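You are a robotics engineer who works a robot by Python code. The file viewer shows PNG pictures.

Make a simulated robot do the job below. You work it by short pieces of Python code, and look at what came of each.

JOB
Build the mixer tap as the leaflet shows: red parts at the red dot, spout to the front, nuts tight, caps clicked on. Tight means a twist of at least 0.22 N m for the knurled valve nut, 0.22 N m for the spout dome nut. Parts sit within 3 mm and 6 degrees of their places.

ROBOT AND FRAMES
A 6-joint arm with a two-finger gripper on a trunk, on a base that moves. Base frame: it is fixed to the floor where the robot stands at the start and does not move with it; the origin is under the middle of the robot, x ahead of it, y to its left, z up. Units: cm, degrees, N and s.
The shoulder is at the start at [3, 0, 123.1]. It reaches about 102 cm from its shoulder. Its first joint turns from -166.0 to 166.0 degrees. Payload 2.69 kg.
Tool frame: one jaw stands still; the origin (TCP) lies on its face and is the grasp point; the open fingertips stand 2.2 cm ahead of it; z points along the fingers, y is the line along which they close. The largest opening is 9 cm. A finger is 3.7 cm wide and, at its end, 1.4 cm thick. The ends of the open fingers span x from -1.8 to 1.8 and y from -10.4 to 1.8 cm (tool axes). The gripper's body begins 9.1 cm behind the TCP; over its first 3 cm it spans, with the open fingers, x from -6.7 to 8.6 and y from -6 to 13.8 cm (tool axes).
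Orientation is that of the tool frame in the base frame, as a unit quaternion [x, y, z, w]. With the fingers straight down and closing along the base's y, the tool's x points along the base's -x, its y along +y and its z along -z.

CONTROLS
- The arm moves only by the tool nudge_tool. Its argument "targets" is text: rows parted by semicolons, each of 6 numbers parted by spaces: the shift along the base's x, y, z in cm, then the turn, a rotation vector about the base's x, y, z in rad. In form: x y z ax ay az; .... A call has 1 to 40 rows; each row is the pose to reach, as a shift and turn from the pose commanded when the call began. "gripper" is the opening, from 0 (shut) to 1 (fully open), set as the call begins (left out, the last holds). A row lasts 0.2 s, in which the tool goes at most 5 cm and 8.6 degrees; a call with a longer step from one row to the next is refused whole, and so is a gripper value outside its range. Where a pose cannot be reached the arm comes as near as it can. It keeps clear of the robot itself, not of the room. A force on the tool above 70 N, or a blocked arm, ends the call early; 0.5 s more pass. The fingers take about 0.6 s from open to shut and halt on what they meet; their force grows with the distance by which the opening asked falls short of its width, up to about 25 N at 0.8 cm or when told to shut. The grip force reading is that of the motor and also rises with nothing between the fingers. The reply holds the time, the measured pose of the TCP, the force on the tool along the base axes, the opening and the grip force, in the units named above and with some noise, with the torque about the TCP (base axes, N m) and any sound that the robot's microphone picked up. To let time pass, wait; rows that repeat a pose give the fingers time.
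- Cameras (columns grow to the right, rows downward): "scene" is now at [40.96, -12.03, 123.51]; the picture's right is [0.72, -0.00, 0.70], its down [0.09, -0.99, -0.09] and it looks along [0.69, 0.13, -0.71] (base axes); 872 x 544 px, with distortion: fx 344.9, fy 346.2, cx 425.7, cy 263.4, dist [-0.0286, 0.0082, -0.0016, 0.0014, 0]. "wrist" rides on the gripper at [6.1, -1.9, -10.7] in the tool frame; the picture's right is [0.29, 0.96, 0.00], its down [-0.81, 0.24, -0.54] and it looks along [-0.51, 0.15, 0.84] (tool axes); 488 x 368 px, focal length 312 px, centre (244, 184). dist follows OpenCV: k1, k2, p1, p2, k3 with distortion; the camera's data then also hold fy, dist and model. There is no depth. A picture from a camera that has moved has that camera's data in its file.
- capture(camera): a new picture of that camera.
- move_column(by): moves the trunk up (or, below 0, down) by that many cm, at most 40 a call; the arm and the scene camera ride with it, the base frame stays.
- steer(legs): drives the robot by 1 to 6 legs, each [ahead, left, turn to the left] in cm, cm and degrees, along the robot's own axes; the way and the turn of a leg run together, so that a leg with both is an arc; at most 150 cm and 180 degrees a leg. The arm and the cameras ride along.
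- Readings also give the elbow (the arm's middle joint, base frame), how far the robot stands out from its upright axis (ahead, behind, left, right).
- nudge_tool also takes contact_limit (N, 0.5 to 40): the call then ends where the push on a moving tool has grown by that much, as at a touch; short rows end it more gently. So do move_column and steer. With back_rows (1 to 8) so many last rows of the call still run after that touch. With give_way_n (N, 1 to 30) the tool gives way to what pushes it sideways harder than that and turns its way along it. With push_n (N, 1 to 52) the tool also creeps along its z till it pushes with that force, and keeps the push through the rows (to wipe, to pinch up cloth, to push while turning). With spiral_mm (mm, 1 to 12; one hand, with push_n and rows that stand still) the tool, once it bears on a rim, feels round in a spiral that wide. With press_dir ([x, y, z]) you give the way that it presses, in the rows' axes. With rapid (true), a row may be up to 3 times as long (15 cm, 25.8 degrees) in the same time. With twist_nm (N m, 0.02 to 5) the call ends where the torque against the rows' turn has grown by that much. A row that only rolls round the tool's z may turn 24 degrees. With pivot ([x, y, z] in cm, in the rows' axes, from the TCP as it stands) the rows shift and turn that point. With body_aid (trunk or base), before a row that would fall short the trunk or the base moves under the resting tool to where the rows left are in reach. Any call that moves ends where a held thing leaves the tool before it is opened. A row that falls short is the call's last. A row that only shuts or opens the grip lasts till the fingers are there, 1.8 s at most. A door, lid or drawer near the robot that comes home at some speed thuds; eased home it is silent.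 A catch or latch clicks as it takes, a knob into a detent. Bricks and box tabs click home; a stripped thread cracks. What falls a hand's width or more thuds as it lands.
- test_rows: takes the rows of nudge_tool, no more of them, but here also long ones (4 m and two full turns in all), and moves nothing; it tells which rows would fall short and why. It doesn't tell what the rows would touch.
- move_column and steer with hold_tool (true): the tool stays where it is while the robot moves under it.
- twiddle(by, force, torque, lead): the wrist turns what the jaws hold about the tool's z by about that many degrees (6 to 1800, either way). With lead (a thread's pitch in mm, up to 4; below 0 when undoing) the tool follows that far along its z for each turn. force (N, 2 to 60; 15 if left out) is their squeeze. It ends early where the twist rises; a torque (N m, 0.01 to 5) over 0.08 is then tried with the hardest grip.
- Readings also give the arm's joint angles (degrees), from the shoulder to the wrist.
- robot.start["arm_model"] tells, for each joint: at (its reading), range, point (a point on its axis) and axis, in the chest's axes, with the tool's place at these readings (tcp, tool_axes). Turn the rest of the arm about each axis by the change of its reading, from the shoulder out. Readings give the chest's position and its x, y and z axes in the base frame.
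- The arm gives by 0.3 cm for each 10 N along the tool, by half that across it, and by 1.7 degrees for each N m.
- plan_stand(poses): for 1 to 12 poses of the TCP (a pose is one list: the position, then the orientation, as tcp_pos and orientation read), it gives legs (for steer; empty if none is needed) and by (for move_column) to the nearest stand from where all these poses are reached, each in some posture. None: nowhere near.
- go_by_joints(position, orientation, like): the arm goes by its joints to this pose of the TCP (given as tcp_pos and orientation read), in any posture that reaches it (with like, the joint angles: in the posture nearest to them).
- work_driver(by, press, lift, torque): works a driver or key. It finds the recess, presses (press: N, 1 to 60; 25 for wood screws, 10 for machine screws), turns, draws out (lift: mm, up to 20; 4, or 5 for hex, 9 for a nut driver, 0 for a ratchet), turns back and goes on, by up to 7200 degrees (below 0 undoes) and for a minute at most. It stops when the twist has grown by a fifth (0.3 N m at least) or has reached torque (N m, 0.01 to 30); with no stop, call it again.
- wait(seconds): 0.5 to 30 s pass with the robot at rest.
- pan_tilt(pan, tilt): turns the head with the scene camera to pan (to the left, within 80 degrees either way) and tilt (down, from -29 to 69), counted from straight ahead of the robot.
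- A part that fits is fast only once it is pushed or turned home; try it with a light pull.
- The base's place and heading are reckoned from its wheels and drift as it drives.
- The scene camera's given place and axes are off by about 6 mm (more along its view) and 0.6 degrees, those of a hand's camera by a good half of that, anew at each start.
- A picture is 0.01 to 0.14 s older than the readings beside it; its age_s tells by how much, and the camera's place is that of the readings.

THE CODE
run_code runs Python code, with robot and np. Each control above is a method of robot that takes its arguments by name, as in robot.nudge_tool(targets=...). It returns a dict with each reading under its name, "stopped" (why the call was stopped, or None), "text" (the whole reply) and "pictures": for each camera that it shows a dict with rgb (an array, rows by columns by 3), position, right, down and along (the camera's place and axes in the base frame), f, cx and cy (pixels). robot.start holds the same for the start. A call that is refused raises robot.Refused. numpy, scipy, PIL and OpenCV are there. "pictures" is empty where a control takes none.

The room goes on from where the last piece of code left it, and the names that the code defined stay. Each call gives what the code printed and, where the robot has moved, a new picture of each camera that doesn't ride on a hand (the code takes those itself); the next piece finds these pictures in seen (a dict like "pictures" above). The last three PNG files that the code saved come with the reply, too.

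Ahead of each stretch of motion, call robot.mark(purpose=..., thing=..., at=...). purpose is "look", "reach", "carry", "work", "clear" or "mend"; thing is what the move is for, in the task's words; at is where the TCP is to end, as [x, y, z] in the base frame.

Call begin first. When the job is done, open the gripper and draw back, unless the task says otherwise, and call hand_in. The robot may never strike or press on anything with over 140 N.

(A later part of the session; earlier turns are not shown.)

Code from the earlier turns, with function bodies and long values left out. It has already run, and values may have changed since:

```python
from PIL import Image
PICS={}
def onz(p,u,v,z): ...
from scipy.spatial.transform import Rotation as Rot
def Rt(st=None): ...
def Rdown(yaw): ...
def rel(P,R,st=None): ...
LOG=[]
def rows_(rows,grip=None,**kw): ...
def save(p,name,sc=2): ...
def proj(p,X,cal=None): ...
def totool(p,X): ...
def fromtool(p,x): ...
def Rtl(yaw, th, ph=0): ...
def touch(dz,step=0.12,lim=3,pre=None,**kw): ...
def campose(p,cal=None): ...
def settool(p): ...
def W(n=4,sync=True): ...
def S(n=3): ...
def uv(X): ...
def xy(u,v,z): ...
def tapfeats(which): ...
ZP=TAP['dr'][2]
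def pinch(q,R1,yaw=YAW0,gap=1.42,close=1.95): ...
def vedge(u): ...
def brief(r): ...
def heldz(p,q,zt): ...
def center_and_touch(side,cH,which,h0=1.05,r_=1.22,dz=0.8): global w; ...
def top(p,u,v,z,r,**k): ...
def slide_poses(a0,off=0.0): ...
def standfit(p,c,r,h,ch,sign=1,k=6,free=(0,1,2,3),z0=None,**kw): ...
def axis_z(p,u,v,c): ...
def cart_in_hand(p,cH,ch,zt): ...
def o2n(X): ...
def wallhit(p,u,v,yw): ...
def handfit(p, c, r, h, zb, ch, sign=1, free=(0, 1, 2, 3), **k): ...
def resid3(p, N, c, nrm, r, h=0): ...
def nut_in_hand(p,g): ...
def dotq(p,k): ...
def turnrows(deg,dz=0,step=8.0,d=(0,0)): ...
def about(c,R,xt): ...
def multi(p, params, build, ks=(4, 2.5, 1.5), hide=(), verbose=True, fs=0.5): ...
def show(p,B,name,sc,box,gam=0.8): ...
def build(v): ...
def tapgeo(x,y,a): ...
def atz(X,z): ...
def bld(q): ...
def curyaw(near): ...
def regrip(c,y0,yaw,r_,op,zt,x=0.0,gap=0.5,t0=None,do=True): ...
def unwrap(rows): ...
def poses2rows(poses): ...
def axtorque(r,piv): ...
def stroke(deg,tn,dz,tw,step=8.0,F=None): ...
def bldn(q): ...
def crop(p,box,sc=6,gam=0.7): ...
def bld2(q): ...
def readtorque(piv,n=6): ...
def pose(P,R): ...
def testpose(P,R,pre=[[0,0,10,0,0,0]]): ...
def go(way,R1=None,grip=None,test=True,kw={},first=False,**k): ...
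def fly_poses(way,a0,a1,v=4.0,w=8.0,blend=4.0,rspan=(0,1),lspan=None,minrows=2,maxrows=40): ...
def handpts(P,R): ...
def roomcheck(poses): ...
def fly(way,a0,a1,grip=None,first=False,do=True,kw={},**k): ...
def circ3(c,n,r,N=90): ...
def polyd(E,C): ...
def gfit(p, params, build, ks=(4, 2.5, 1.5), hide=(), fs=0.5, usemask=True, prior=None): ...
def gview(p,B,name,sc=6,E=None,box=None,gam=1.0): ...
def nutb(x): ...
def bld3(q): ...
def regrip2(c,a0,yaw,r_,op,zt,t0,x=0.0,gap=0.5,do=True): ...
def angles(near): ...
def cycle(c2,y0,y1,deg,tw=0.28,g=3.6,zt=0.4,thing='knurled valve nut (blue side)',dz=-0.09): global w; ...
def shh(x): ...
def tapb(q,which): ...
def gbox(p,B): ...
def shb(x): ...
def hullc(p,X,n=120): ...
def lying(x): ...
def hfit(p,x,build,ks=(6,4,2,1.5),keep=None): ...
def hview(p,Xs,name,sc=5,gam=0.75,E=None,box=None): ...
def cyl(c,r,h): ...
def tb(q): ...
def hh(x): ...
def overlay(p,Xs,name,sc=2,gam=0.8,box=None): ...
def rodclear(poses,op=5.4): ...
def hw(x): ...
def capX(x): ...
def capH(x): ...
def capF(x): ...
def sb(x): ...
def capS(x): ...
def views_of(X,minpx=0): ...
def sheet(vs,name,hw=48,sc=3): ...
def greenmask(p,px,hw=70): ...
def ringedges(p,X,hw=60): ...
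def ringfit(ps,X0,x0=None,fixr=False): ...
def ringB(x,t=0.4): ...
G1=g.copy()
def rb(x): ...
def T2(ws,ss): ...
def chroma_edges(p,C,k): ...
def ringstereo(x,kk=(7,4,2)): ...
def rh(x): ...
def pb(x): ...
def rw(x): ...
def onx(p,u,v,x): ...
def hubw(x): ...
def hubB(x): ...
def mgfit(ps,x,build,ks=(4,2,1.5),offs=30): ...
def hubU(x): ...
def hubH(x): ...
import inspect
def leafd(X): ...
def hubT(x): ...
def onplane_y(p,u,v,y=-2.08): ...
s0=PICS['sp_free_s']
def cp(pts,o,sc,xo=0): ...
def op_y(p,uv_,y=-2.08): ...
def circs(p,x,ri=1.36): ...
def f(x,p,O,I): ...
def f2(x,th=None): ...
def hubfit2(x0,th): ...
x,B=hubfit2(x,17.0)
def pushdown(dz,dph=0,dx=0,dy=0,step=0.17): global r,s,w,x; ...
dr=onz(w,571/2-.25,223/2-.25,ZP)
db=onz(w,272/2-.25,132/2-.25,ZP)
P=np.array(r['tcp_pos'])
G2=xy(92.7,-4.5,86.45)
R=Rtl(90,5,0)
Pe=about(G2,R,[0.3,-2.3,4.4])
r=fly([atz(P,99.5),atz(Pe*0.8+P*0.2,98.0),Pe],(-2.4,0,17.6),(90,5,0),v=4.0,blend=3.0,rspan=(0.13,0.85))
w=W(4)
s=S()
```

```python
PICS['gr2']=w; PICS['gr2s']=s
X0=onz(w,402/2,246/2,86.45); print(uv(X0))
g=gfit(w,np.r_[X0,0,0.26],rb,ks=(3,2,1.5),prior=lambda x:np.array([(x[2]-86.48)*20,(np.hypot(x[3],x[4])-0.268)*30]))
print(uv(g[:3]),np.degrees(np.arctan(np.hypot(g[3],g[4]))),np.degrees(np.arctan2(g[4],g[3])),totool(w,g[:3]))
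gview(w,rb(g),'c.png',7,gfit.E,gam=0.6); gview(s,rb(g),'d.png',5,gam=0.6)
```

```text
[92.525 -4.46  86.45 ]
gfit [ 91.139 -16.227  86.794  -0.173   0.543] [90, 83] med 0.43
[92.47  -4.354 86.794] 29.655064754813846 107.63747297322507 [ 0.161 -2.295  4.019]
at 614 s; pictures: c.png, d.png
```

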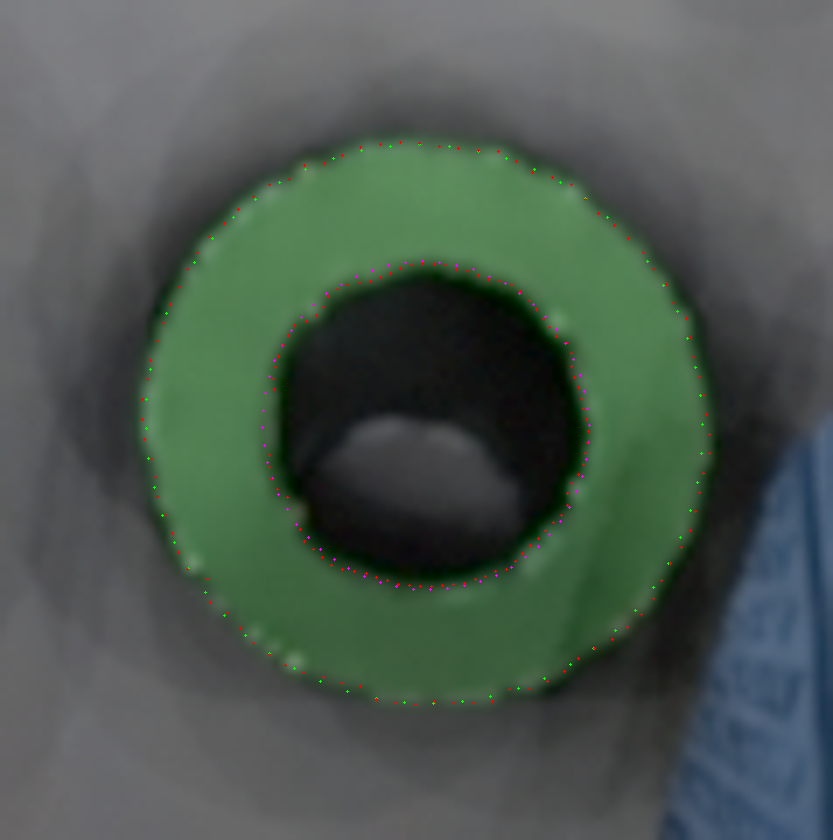

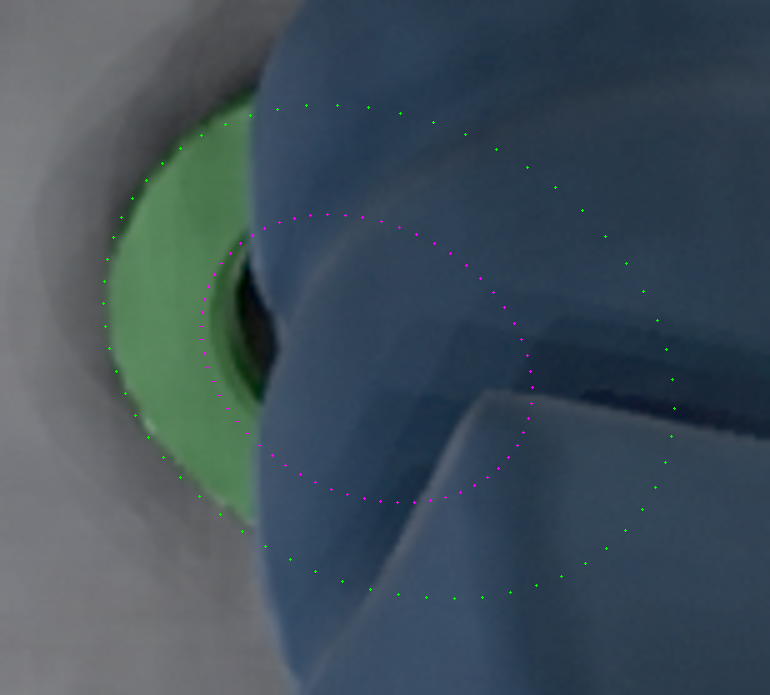

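```python
G2=onz(w,*(np.array([427,423])/7+np.array([int(proj(w,circ3(*rb(g)[0][:3],N=120))[:,0].min()-20),int(proj(w,circ3(*rb(g)[0][:3],N=120))[:,1].min()-20)])-0.43),86.55); print(uv(G2))
R=Rtl(90,4,0); Pt=about(G2,R,[0.05,-2.2,1.3]); print(uv(Pt))
pre=[rel(atz(Pt,z),R) for z in (90.4,89.6,88.9,88.45)]
r=touch(0.8,0.09,2.0,pre=pre)
w=W(3); s=S(); print(totool(w,G2)); gview(w,rb(np.r_[G2,0,0.268]),'c.png',5,gam=0.6)
```

```text
[92.494 -4.427 86.55 ]
[94.587 -4.206 88.   ]
t 617.0 tcp [93.31, -16.61, 87.9] yaw 90.1 zax [4.  0.1] F [-0.3, -0.6, 0.8] M [0.01, -0.01, 0.03] open 4.75 gf 0.0 j7 -72.1 STOP stopped in row 10: the force on the tool changed by as much as was ask 
[ 0.093 -2.287  1.303]
at 617 s; pictures: scene, c.png
```

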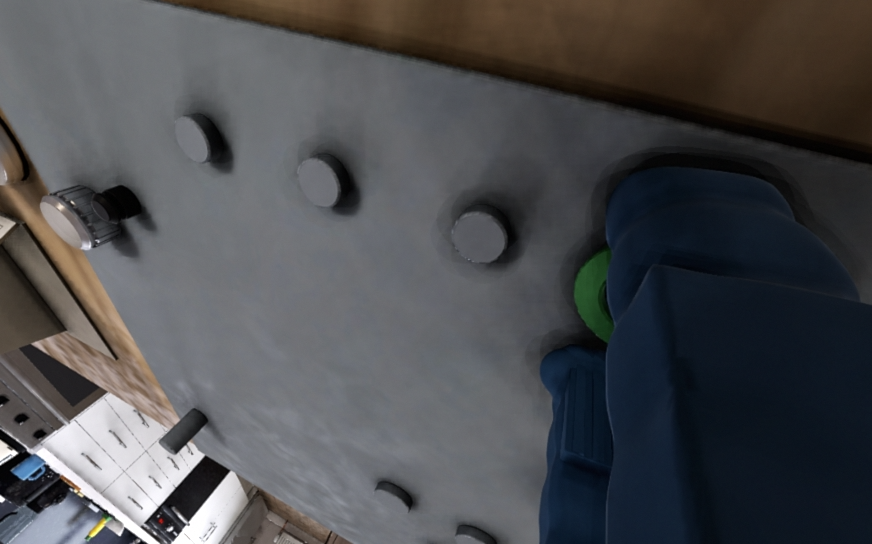

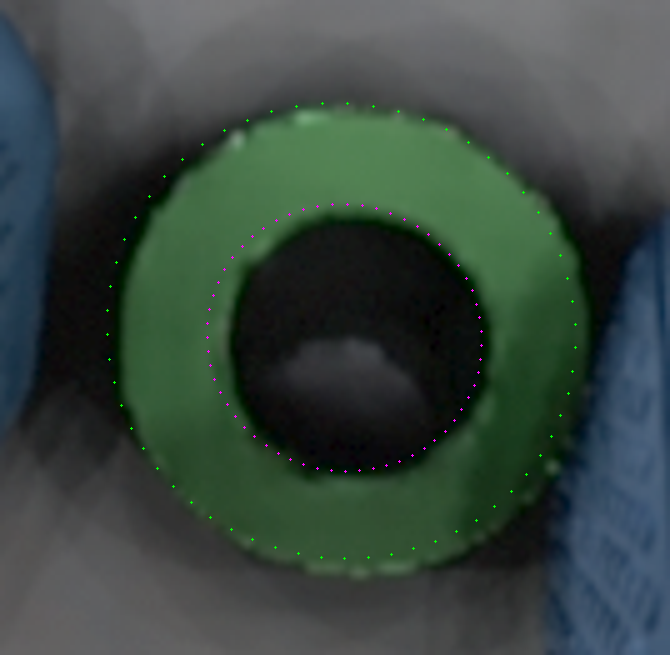

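```python
d=Rt().apply([0,-0.1,0]); d[2]=0.03
r=rows_([list(d)]*3,grip=3.45)
robot.mark(purpose='carry',thing='second green ring',at=[92.2,30.6,94.2])
r=rows_([[0,0,0.3],[0,0,0.9],[0,0,1.5],[0,0,1.8]])
w=W(4); s=S(); xr=gfit(w,[0,-2.02,1.3,0.27,0.07],rh,usemask=False,prior=lambda x:np.array([(x[3]-0.27)*60,(x[4]-0.07)*60])); gview(w,rh(xr),'c.png',5,gfit.E,gam=0.6); gview(s,rh(xr),'d.png',5,gam=0.6)
```

```text
t 617.9 tcp [93.24, -16.59, 88.04] yaw 90.2 zax [4.  0.1] F [-0.5, -1.3, 1.7] M [0.01, -0.02, 0.01] open 3.85 gf 12.7 j7 -72.0  {'mean force': [0.21, 0.05, 0.84]}
t 619.1 tcp [93.23, -16.58, 89.96] yaw 90.2 zax [4.  0.1] F [0.6, 0.4, 0.3] M [0.01, -0.03, -0.03] open 3.85 gf 12.3 j7 -70.9  
gfit [ 0.057 -2.029  1.361  0.407  0.227] [73, 86] med 0.3
at 619 s; pictures: scene, c.png, d.png
```

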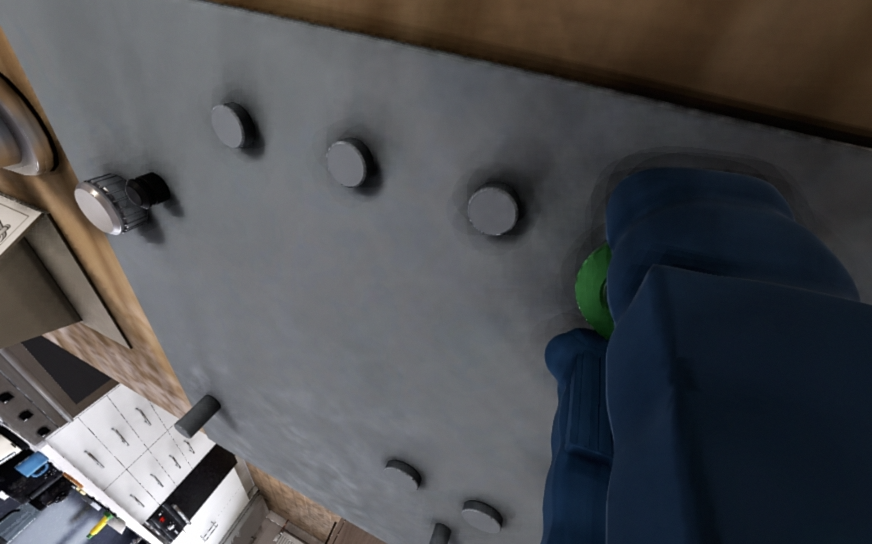

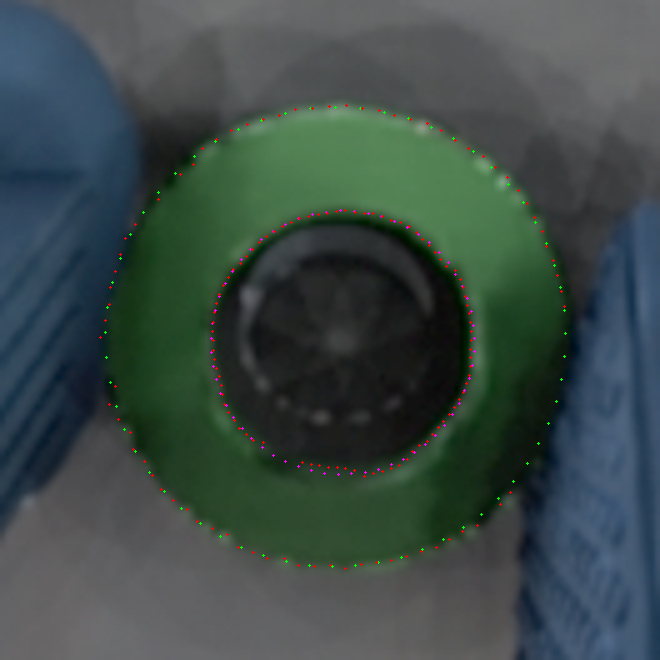

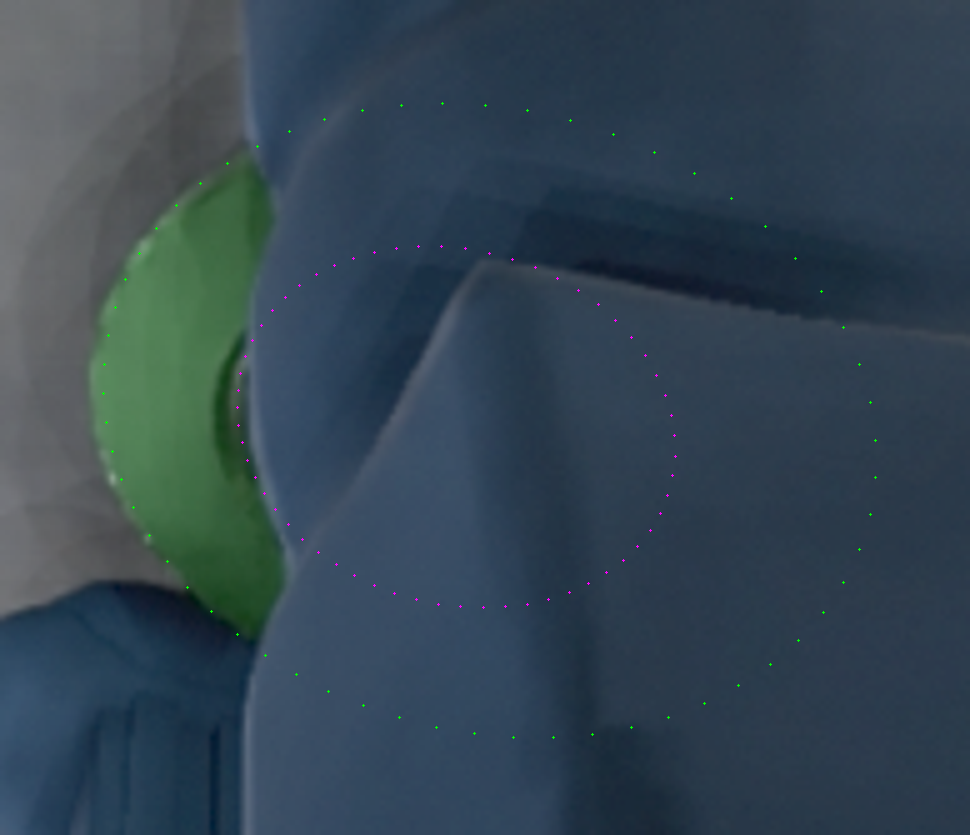

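```python
xr=np.array([0.05,-2.03,1.33,0.27,0.07]); PICS['g2h']=w
PP=np.array([92.2,32.74,0]); R=Rtl(-3,5,15); P=np.array(w['tcp'])
Pe=about(atz(PP,95.1),R,xr[:3]); print(Pe)
r=fly([atz(P+[0,4,0],97.0),atz(Pe+[0,-1.0,0],98.6),Pe],(90.2,4,0),(-3,5,15),v=2.8,blend=3.0,rspan=(0.1,0.85))
w=W(5); s=S(); xr2=gfit(w,xr,rh,usemask=False,prior=lambda x:np.array([(x[3]-0.27)*600,(x[4]-0.07)*600,(x[2]-1.33)*600]))
B=rh(xr2)+pb(PP[:2])[:2]; gview(w,B,'c.png',6,None,gam=0.7); save(s,'d.png',2); print(fromtool(w,xr2[:3]))
```

```text
[91.664 30.859 96.538]
24 rows; wall, leaflet (np.float64(3.5), np.float64(7.8)) 
t 624.8 tcp [91.75, 30.7, 96.68] yaw -2.8 zax [14.1 -5.5] F [-0.1, -0.3, 0.1] M [0.02, 0.01, 0.02] open 3.85 gf 11.8 j7 -28.4  
gfit [ 0.089 -2.04   1.33   0.27   0.07 ] [63, 76] med 0.3
[92.28  32.666 95.265]
at 625 s; pictures: scene, c.png, d.png
```

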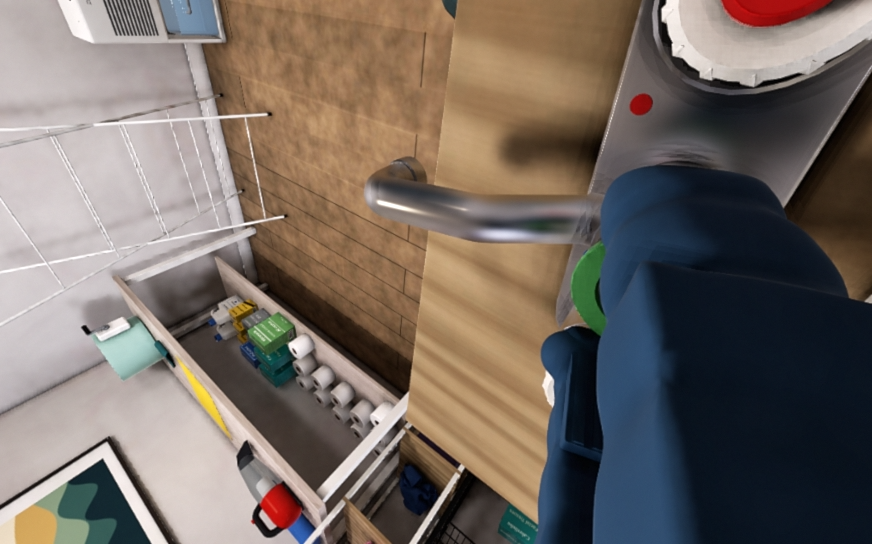

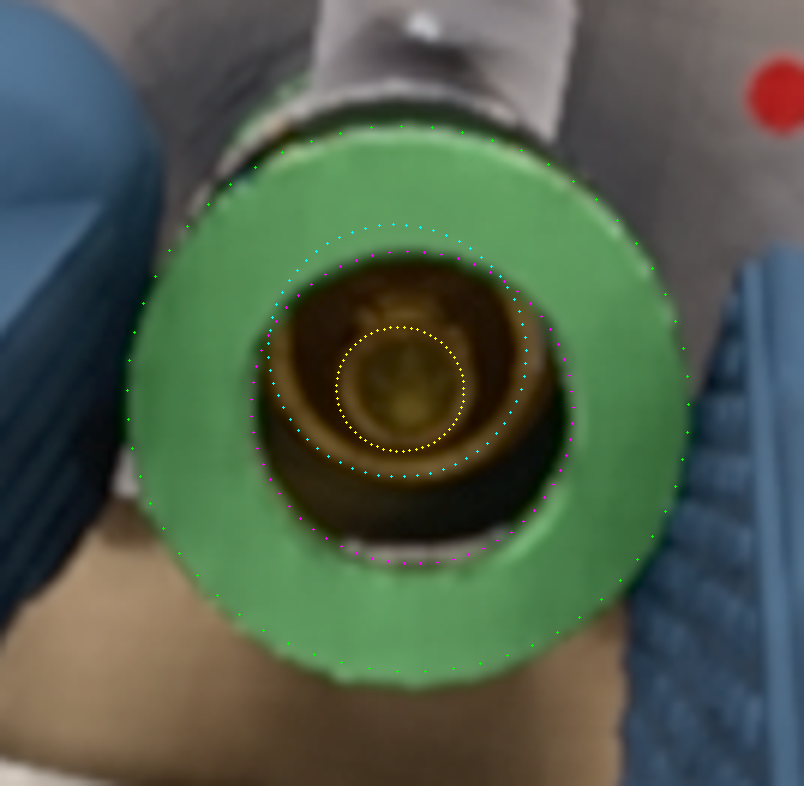

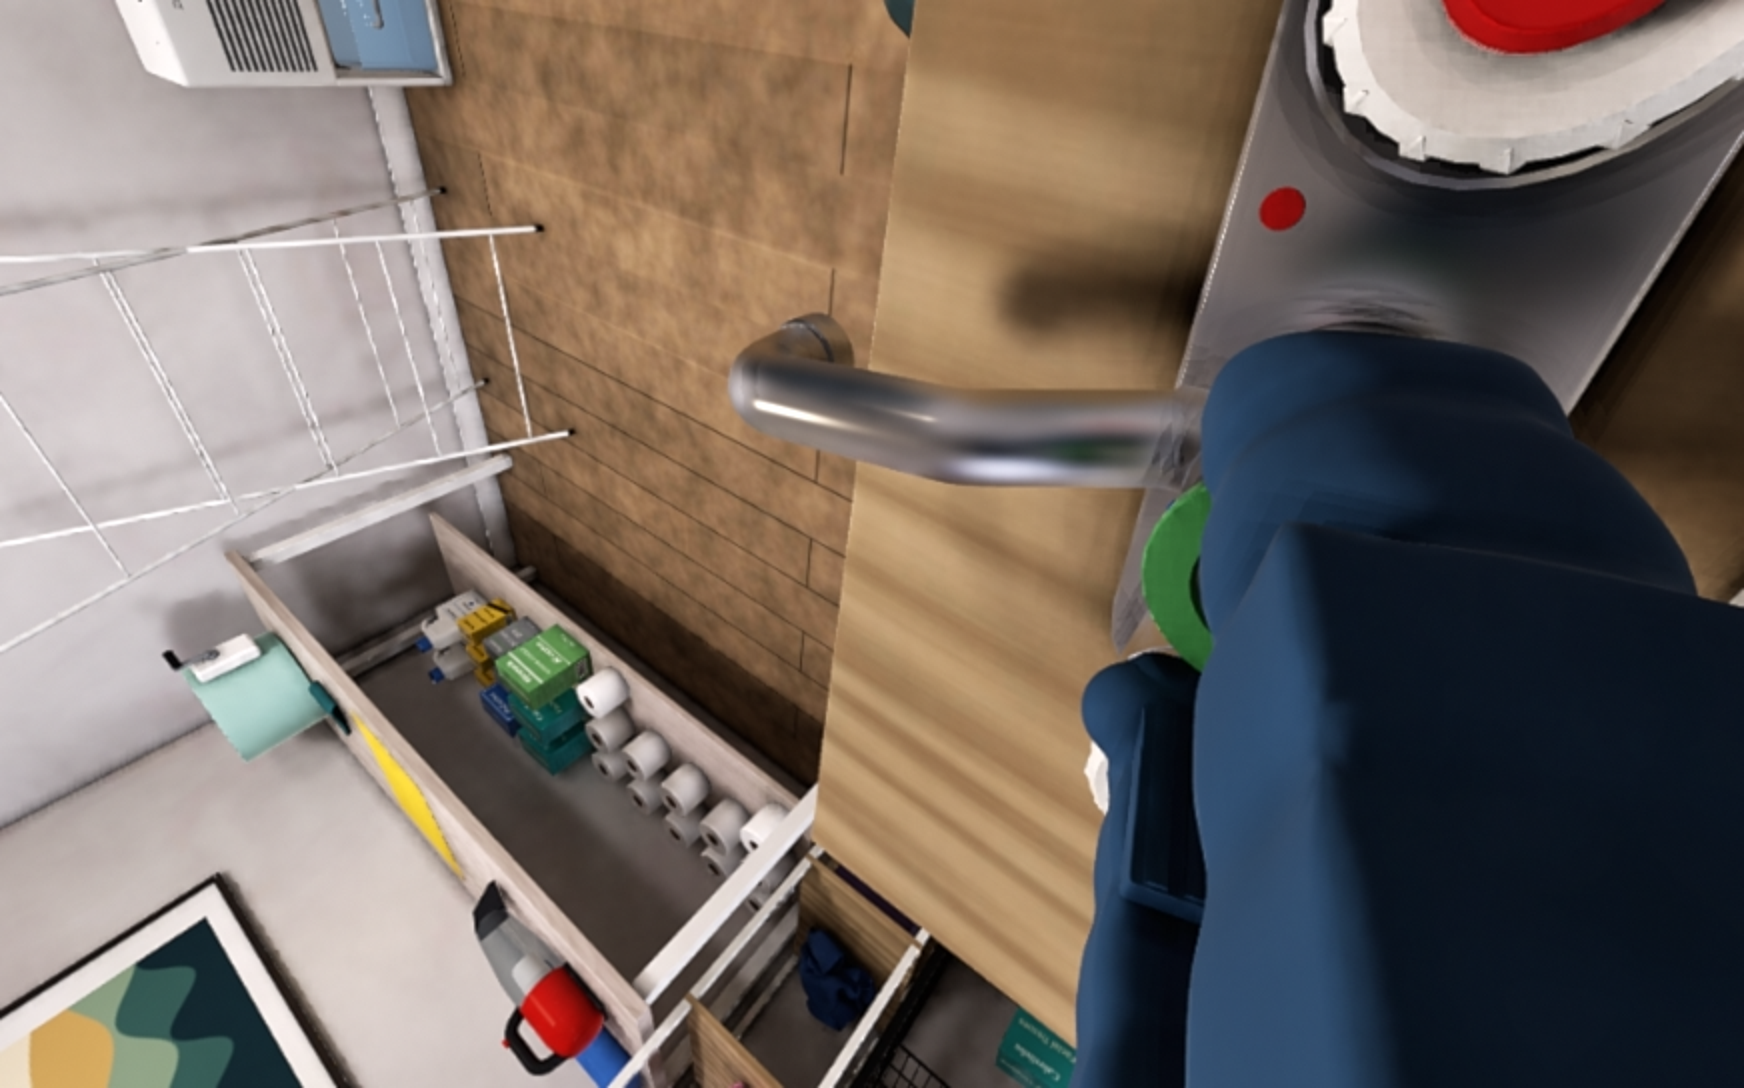

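```python
rows=[[-0.03,0.01,-z] for z in (0.3,0.7,1.1,1.4,1.6,1.75,1.88,2.0,2.1,2.2,2.3,2.4,2.5,2.6)]
r=rows_(rows,contact_limit=2.5)
w=W(5); s=S(); xr2=gfit(w,xr,rh,usemask=False,prior=lambda x:np.array([(x[3]-0.27)*600,(x[4]-0.07)*600,(x[2]-1.33)*600]))
B=rh(xr2)+pb([92.2,32.68])[:2]; gview(w,B,'c.png',6,None,gam=0.7); Image.fromarray(crop(s,(500,200,660,400),5,0.7)).save('d.png'); print(fromtool(w,xr2[:3]))
```

```text
t 627.0 tcp [91.74, 30.86, 94.88] yaw -2.8 zax [14.1 -5.7] F [-0.6, -0.1, -0.6] M [0.03, -0.01, 0.0] open 3.85 gf 12.1 j7 -28.3 STOP stopped in row 9: the force on the tool changed by as much as was aske 
gfit [ 0.082 -2.043  1.33   0.27   0.07 ] [62, 65] med 0.46
[92.269 32.799 93.311]
at 627 s; pictures: scene, c.png, d.png
```

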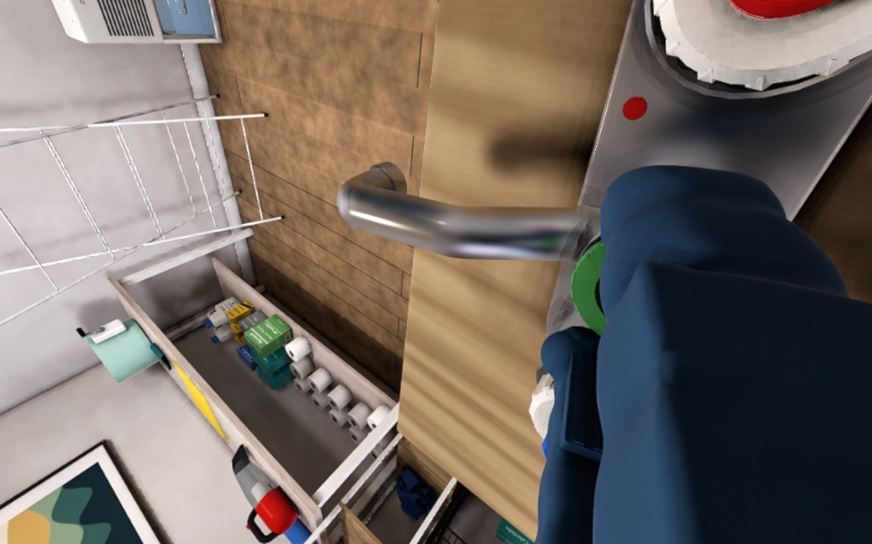

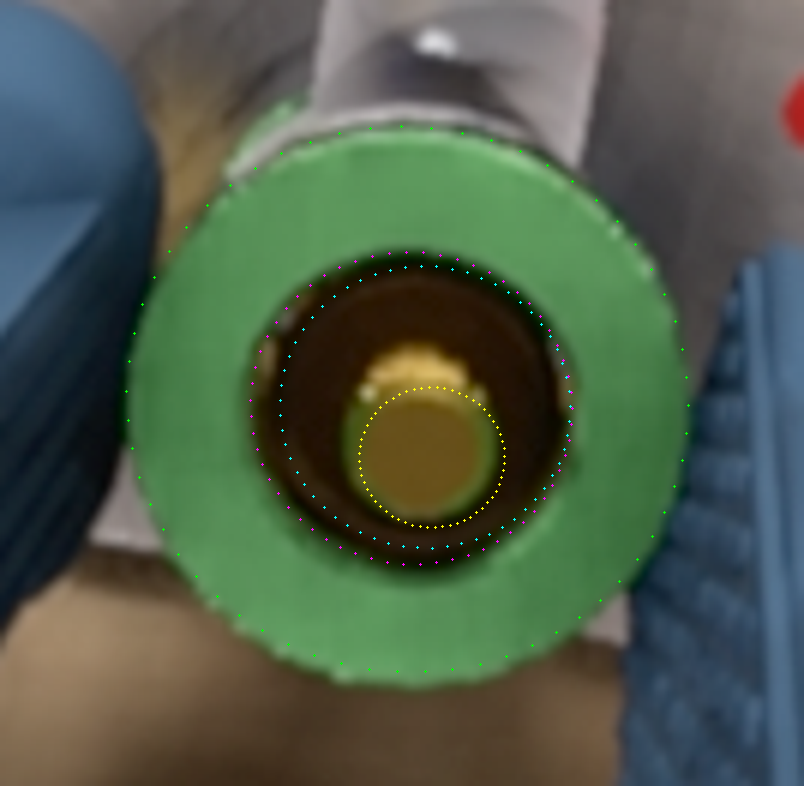

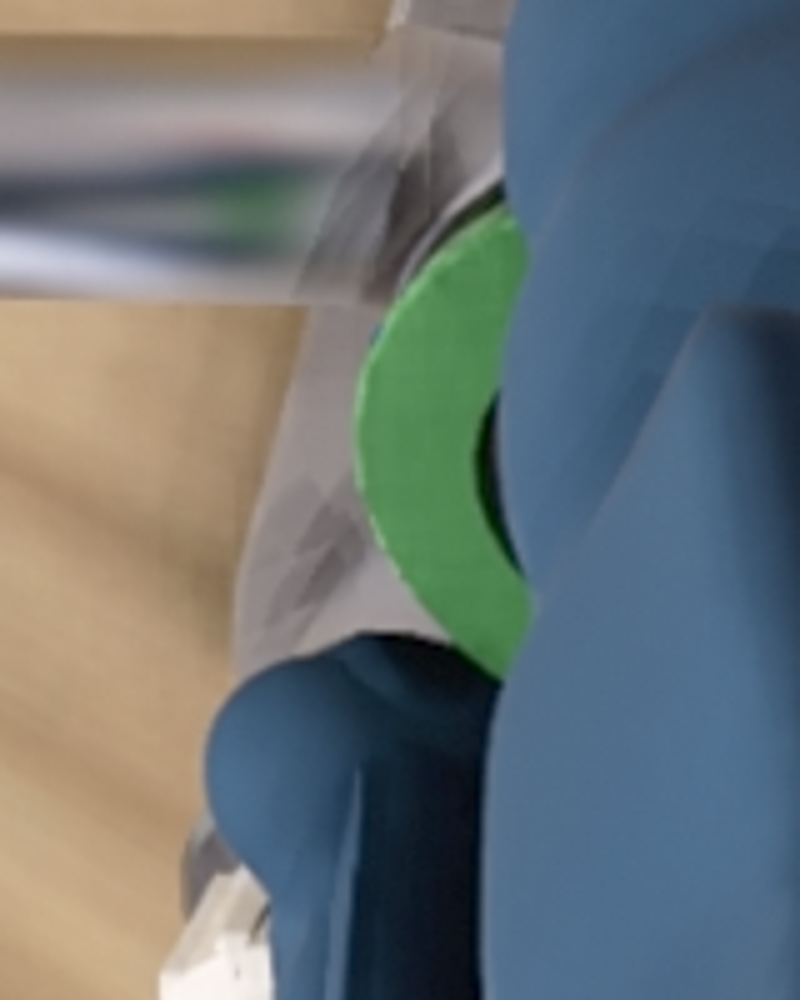

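```python
r=rows_([[-0.04,0.02,-0.1],[-0.05,0.02,-0.2],[-0.05,0.02,-0.3],[-0.05,0.02,-0.38],[-0.05,0.02,-0.38],[-0.05,0.02,-0.38]])
w=W(5); s=S(); xr2=gfit(w,xr,rh,usemask=False,prior=lambda x:np.array([(x[3]-0.27)*600,(x[4]-0.07)*600,(x[2]-1.33)*600]))
B=rh(xr2)+pb([92.2,32.72])[:2]; gview(w,B,'c.png',6,None,gam=0.7); Image.fromarray(crop(s,(500,200,660,400),5,0.7)).save('d.png'); print(fromtool(w,xr2[:3]))
```

```text
t 628.3 tcp [91.53, 30.95, 94.53] yaw -2.8 zax [14.3 -5.7] F [0.5, -0.3, 3.4] M [0.05, -0.08, -0.01] open 3.85 gf 11.9 j7 -28.1  {'mean force': [0.68, -0.96, 4.34]}
gfit [ 0.066 -2.032  1.33   0.27   0.07 ] [87, 67] med 0.44
[92.12  32.792 93.106]
at 628 s; pictures: scene, c.png, d.png
```

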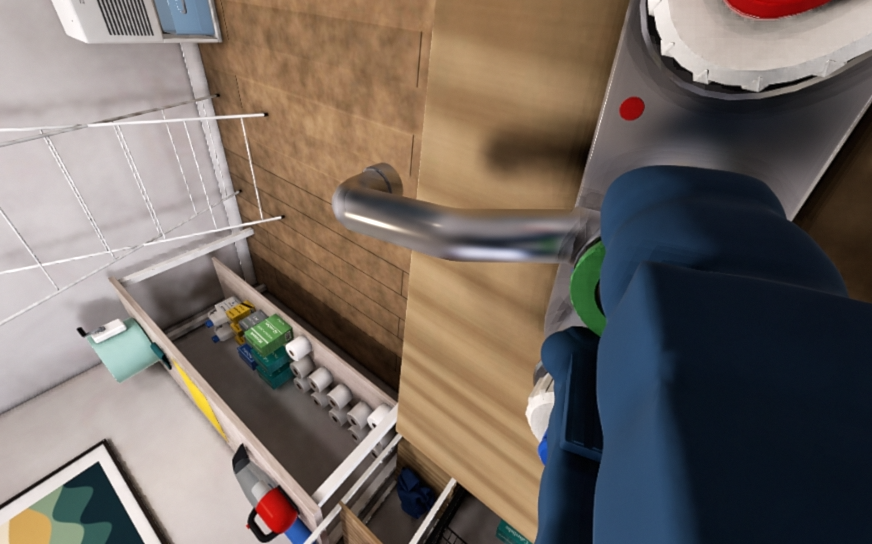

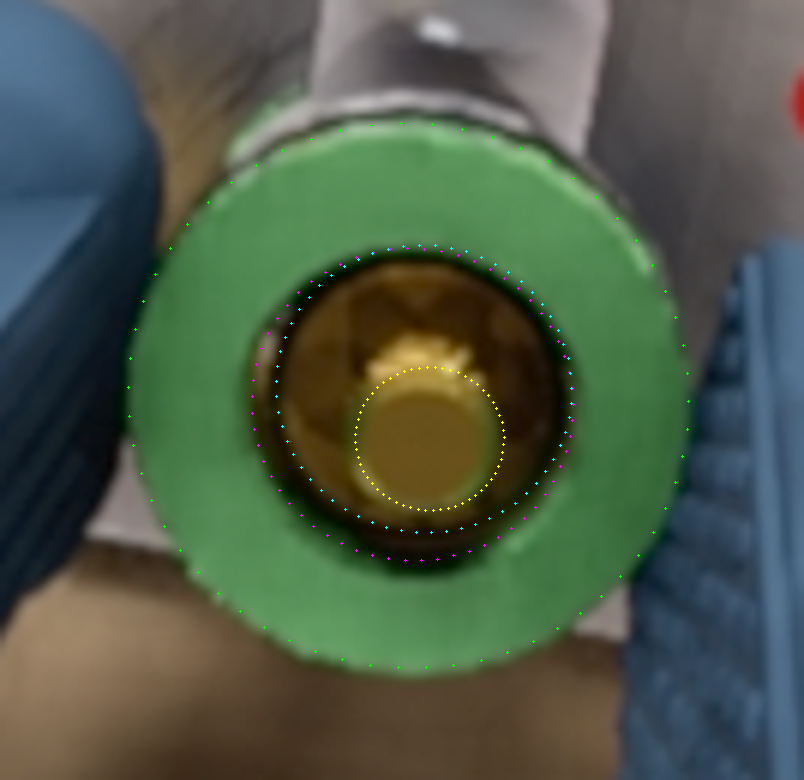

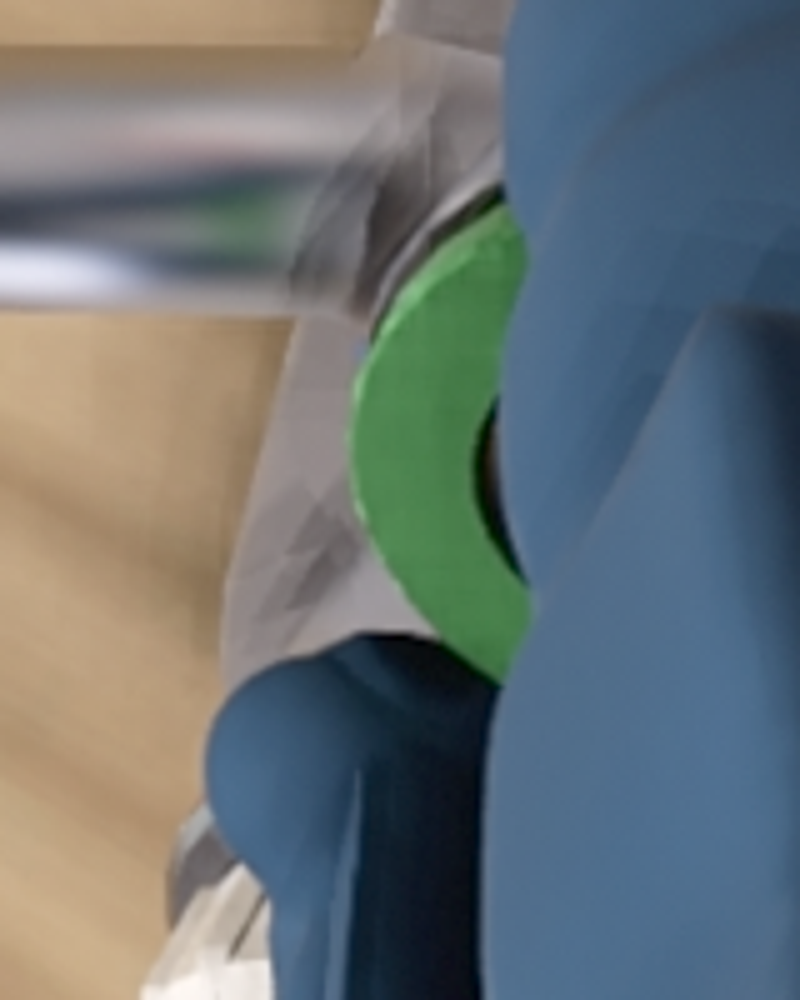

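```python
P=np.array(w['tcp']); robot.mark(purpose='clear',thing='second green ring',at=[float(P[0]),float(P[1]-0.3),float(P[2]+2.6)])
r=rows_([[0,-0.05,0.1],[0,-0.2,0.15],[0,-0.3,0.3],[0,-0.35,0.9],[0,-0.35,1.8],[0,-0.35,2.6]],grip=4.7)
w=W(5); s=S(); g=gfit(w,[92.2,32.74,92.85,0,0],rb,usemask=False,prior=lambda x:np.array([x[3]*300,x[4]*300])); gview(w,rb(g)+pb([92.2,32.72])[:2],'c.png',6,None,gam=0.7); Image.fromarray(crop(s,(500,140,660,340),5,0.7)).save('d.png')
```

```text
t 629.9 tcp [91.75, 30.52, 96.99] yaw -3.2 zax [14.3 -5.8] F [-0.7, 0.3, -0.4] M [0.0, 0.0, 0.03] open 4.63 gf 0.2 j7 -28.0  
gfit [92.208 32.689 93.469 -0.     0.   ] [82, 90] med 0.27
at 630 s; pictures: scene, c.png, d.png
```

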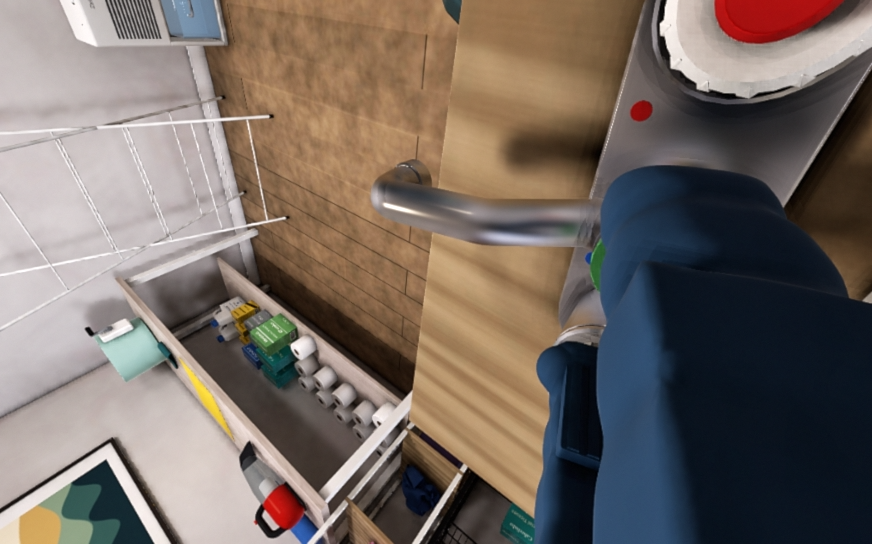

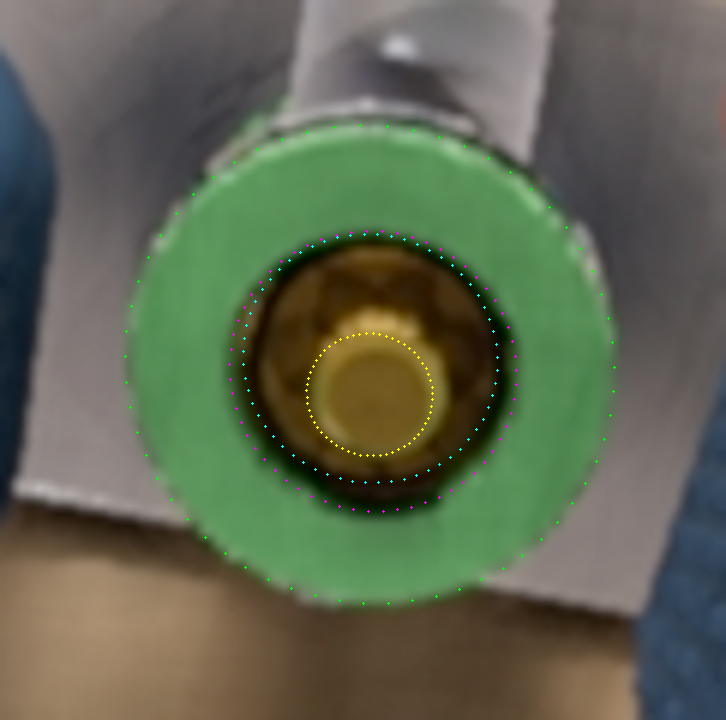

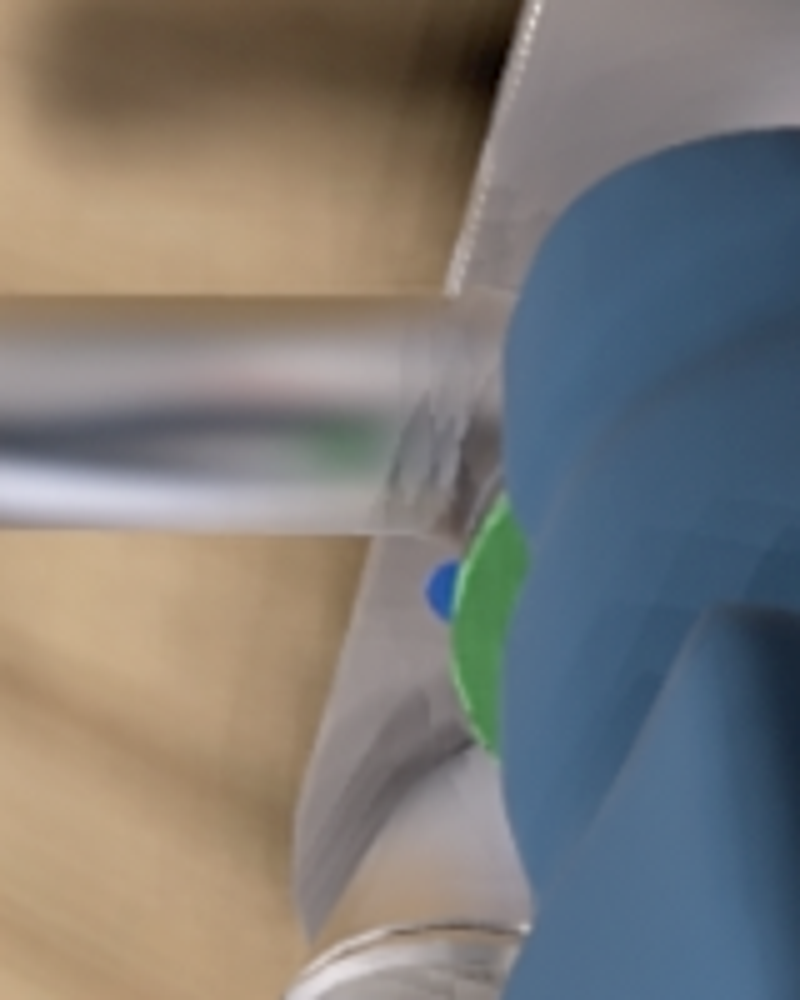

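```python
PICS['g2top']=w
print('scene cam in tool',totool(s,campose(s)[0]))
N0=xy(85.45,24.65,87.8); R=Rdown(110); Pe=about(N0,R,[0.2,-2.0,3.6]); P=np.array(w['tcp']); print(uv(Pe))
B=rb([92.2,32.7,92.85,0,0])
robot.mark(purpose='reach',thing='spout dome nut',at=[float(v) for v in about(N0,R,[0,-1.9,0.3])])
r=fly([atz(P+[0,-0.5,0],99.0),atz(Pe+[0,2,0],98.6),Pe],(-3.2,5,15),(110,0,0),grip=4.2,v=3.5,blend=3.0,rspan=(0.08,0.85))
w=W(5); s=S(5); save(w,'c.png',2); save(s,'d.png',2); print(proj(s,np.array([[92.2,32.7,92.85]])))
```

```text
scene cam in tool [ 3.407  5.05  -7.819]
[87.318 25.393 91.4  ]
24 rows; wall, leaflet (np.float64(33.2), np.float64(8.2)) 
t 635.0 tcp [89.64, 13.96, 91.43] yaw 110.0 zax [0. 0.] F [1.0, 0.4, -0.5] M [0.03, -0.02, 0.0] open 4.16 gf 0.1 j7 -128.1  
[[-143.27  -292.718]]
at 635 s; pictures: scene, c.png, d.png
```

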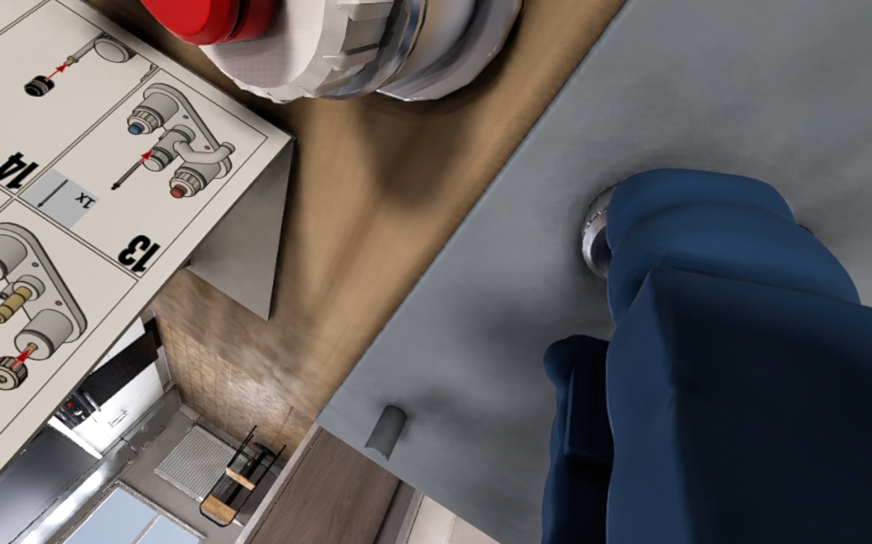

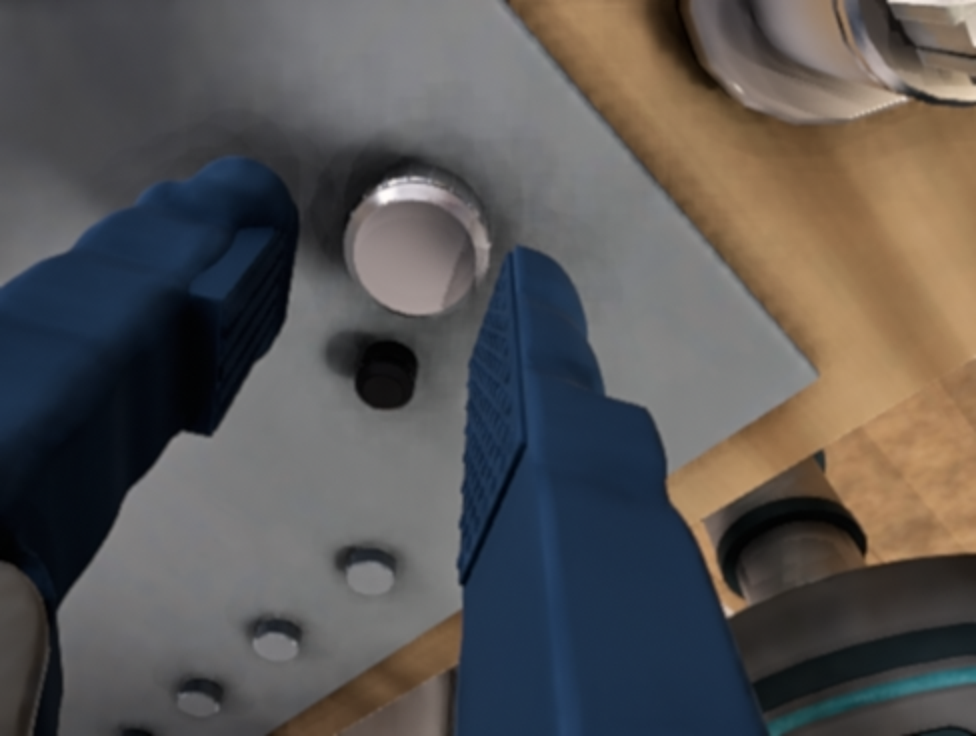

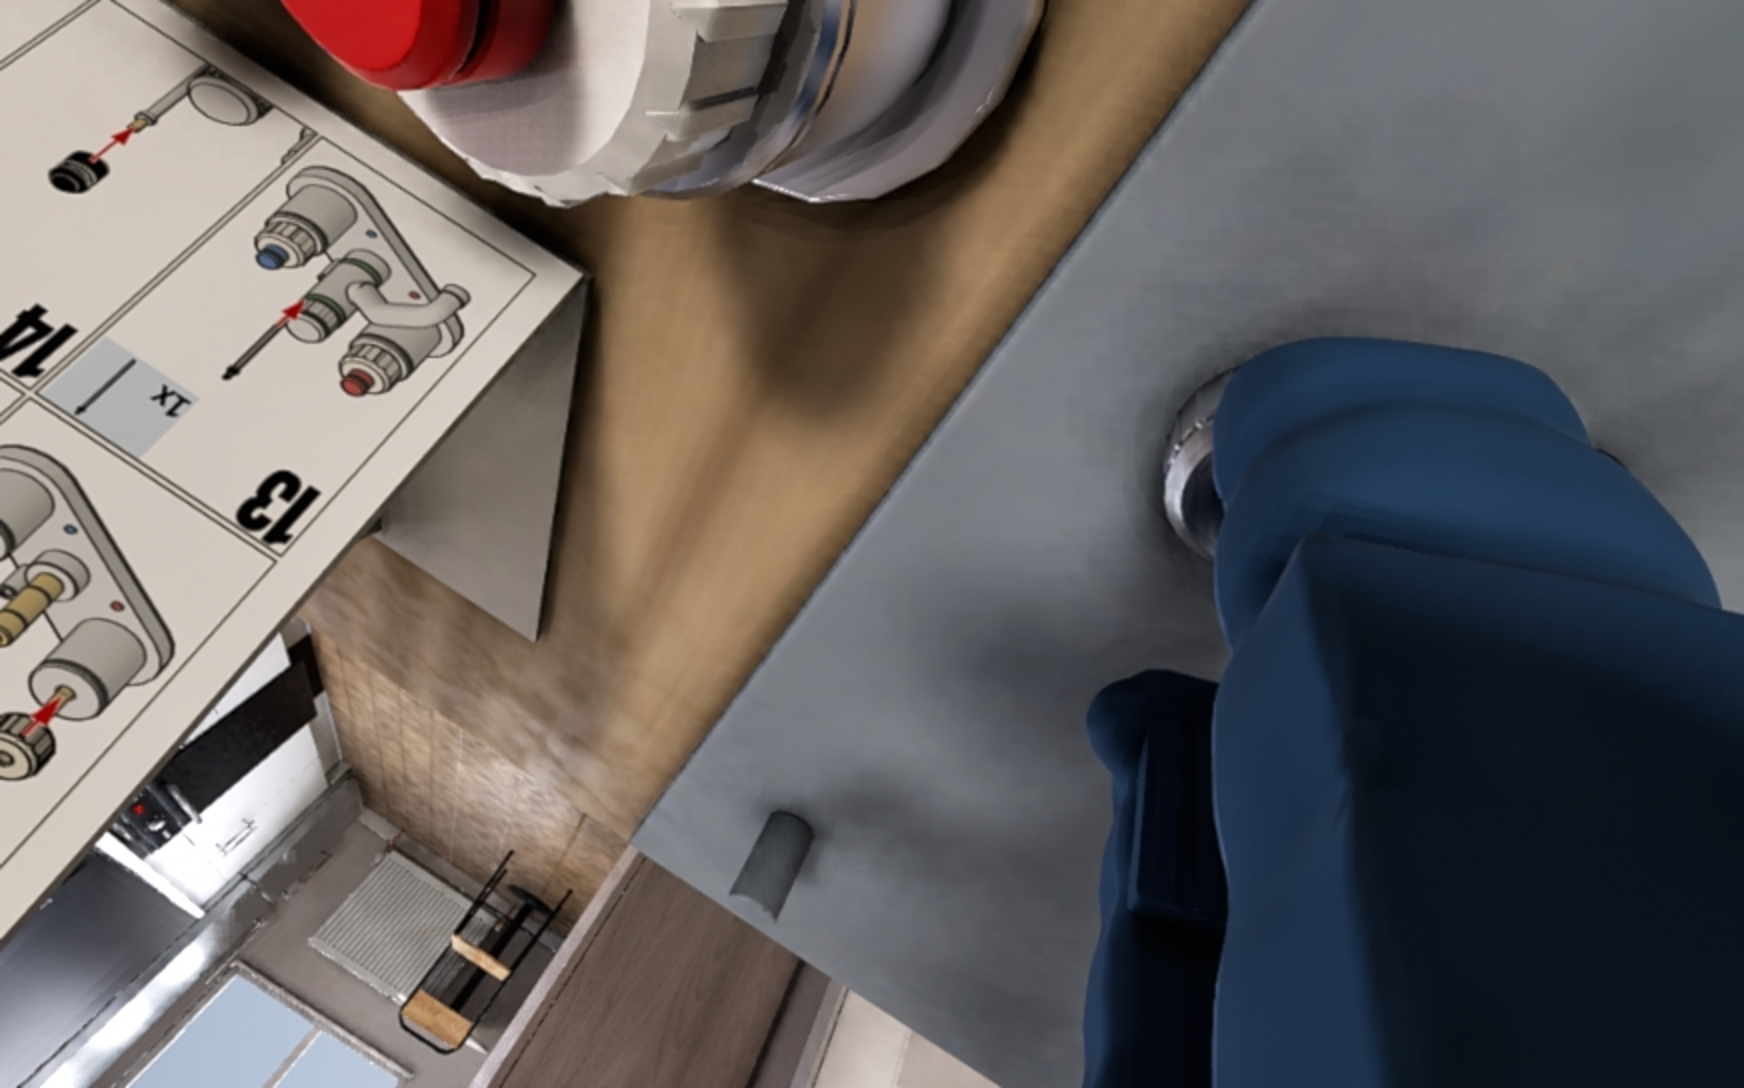

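```python
PICS['dnw']=w; PICS['dns']=s
ks=[k for k in PICS if k[0]=='w' and k[1:].isdigit()][-24:]
ims=[]
sel=[]
for k in ks:
    p=PICS[k]; q=proj(p,np.array([N0]))[0]
    if 40<q[0]<450 and 40<q[1]<330 and np.linalg.norm(np.array(p['tcp'])-N0)<25: sel.append(k); print(k,q.round(),np.round(p['tcp'],1))
Image.fromarray(crop(w,(160,65,260,215),7,0.7)).save('c.png')
p=PICS[sel[0]]; q=proj(p,np.array([N0]))[0].astype(int); Image.fromarray(crop(p,(q[0]-45,q[1]-45,min(q[0]+55,488),q[1]+35),8,0.7)).save('d.png')
```

```text
w192 [414. 173.] [90.4 28.  98.5]
w193 [442. 211.] [92.2 30.5 96.6]
w194 [442. 211.] [92.2 30.5 96.6]
w211 [422. 222.] [91.7 30.8 96.7]
w212 [440. 232.] [91.7 30.9 94.7]
w213 [443. 232.] [91.6 30.9 94.5]
w214 [416. 218.] [91.7 30.4 97. ]
w215 [206. 132.] [89.7 14.2 91.5]
at 635 s; pictures: c.png, d.png
```

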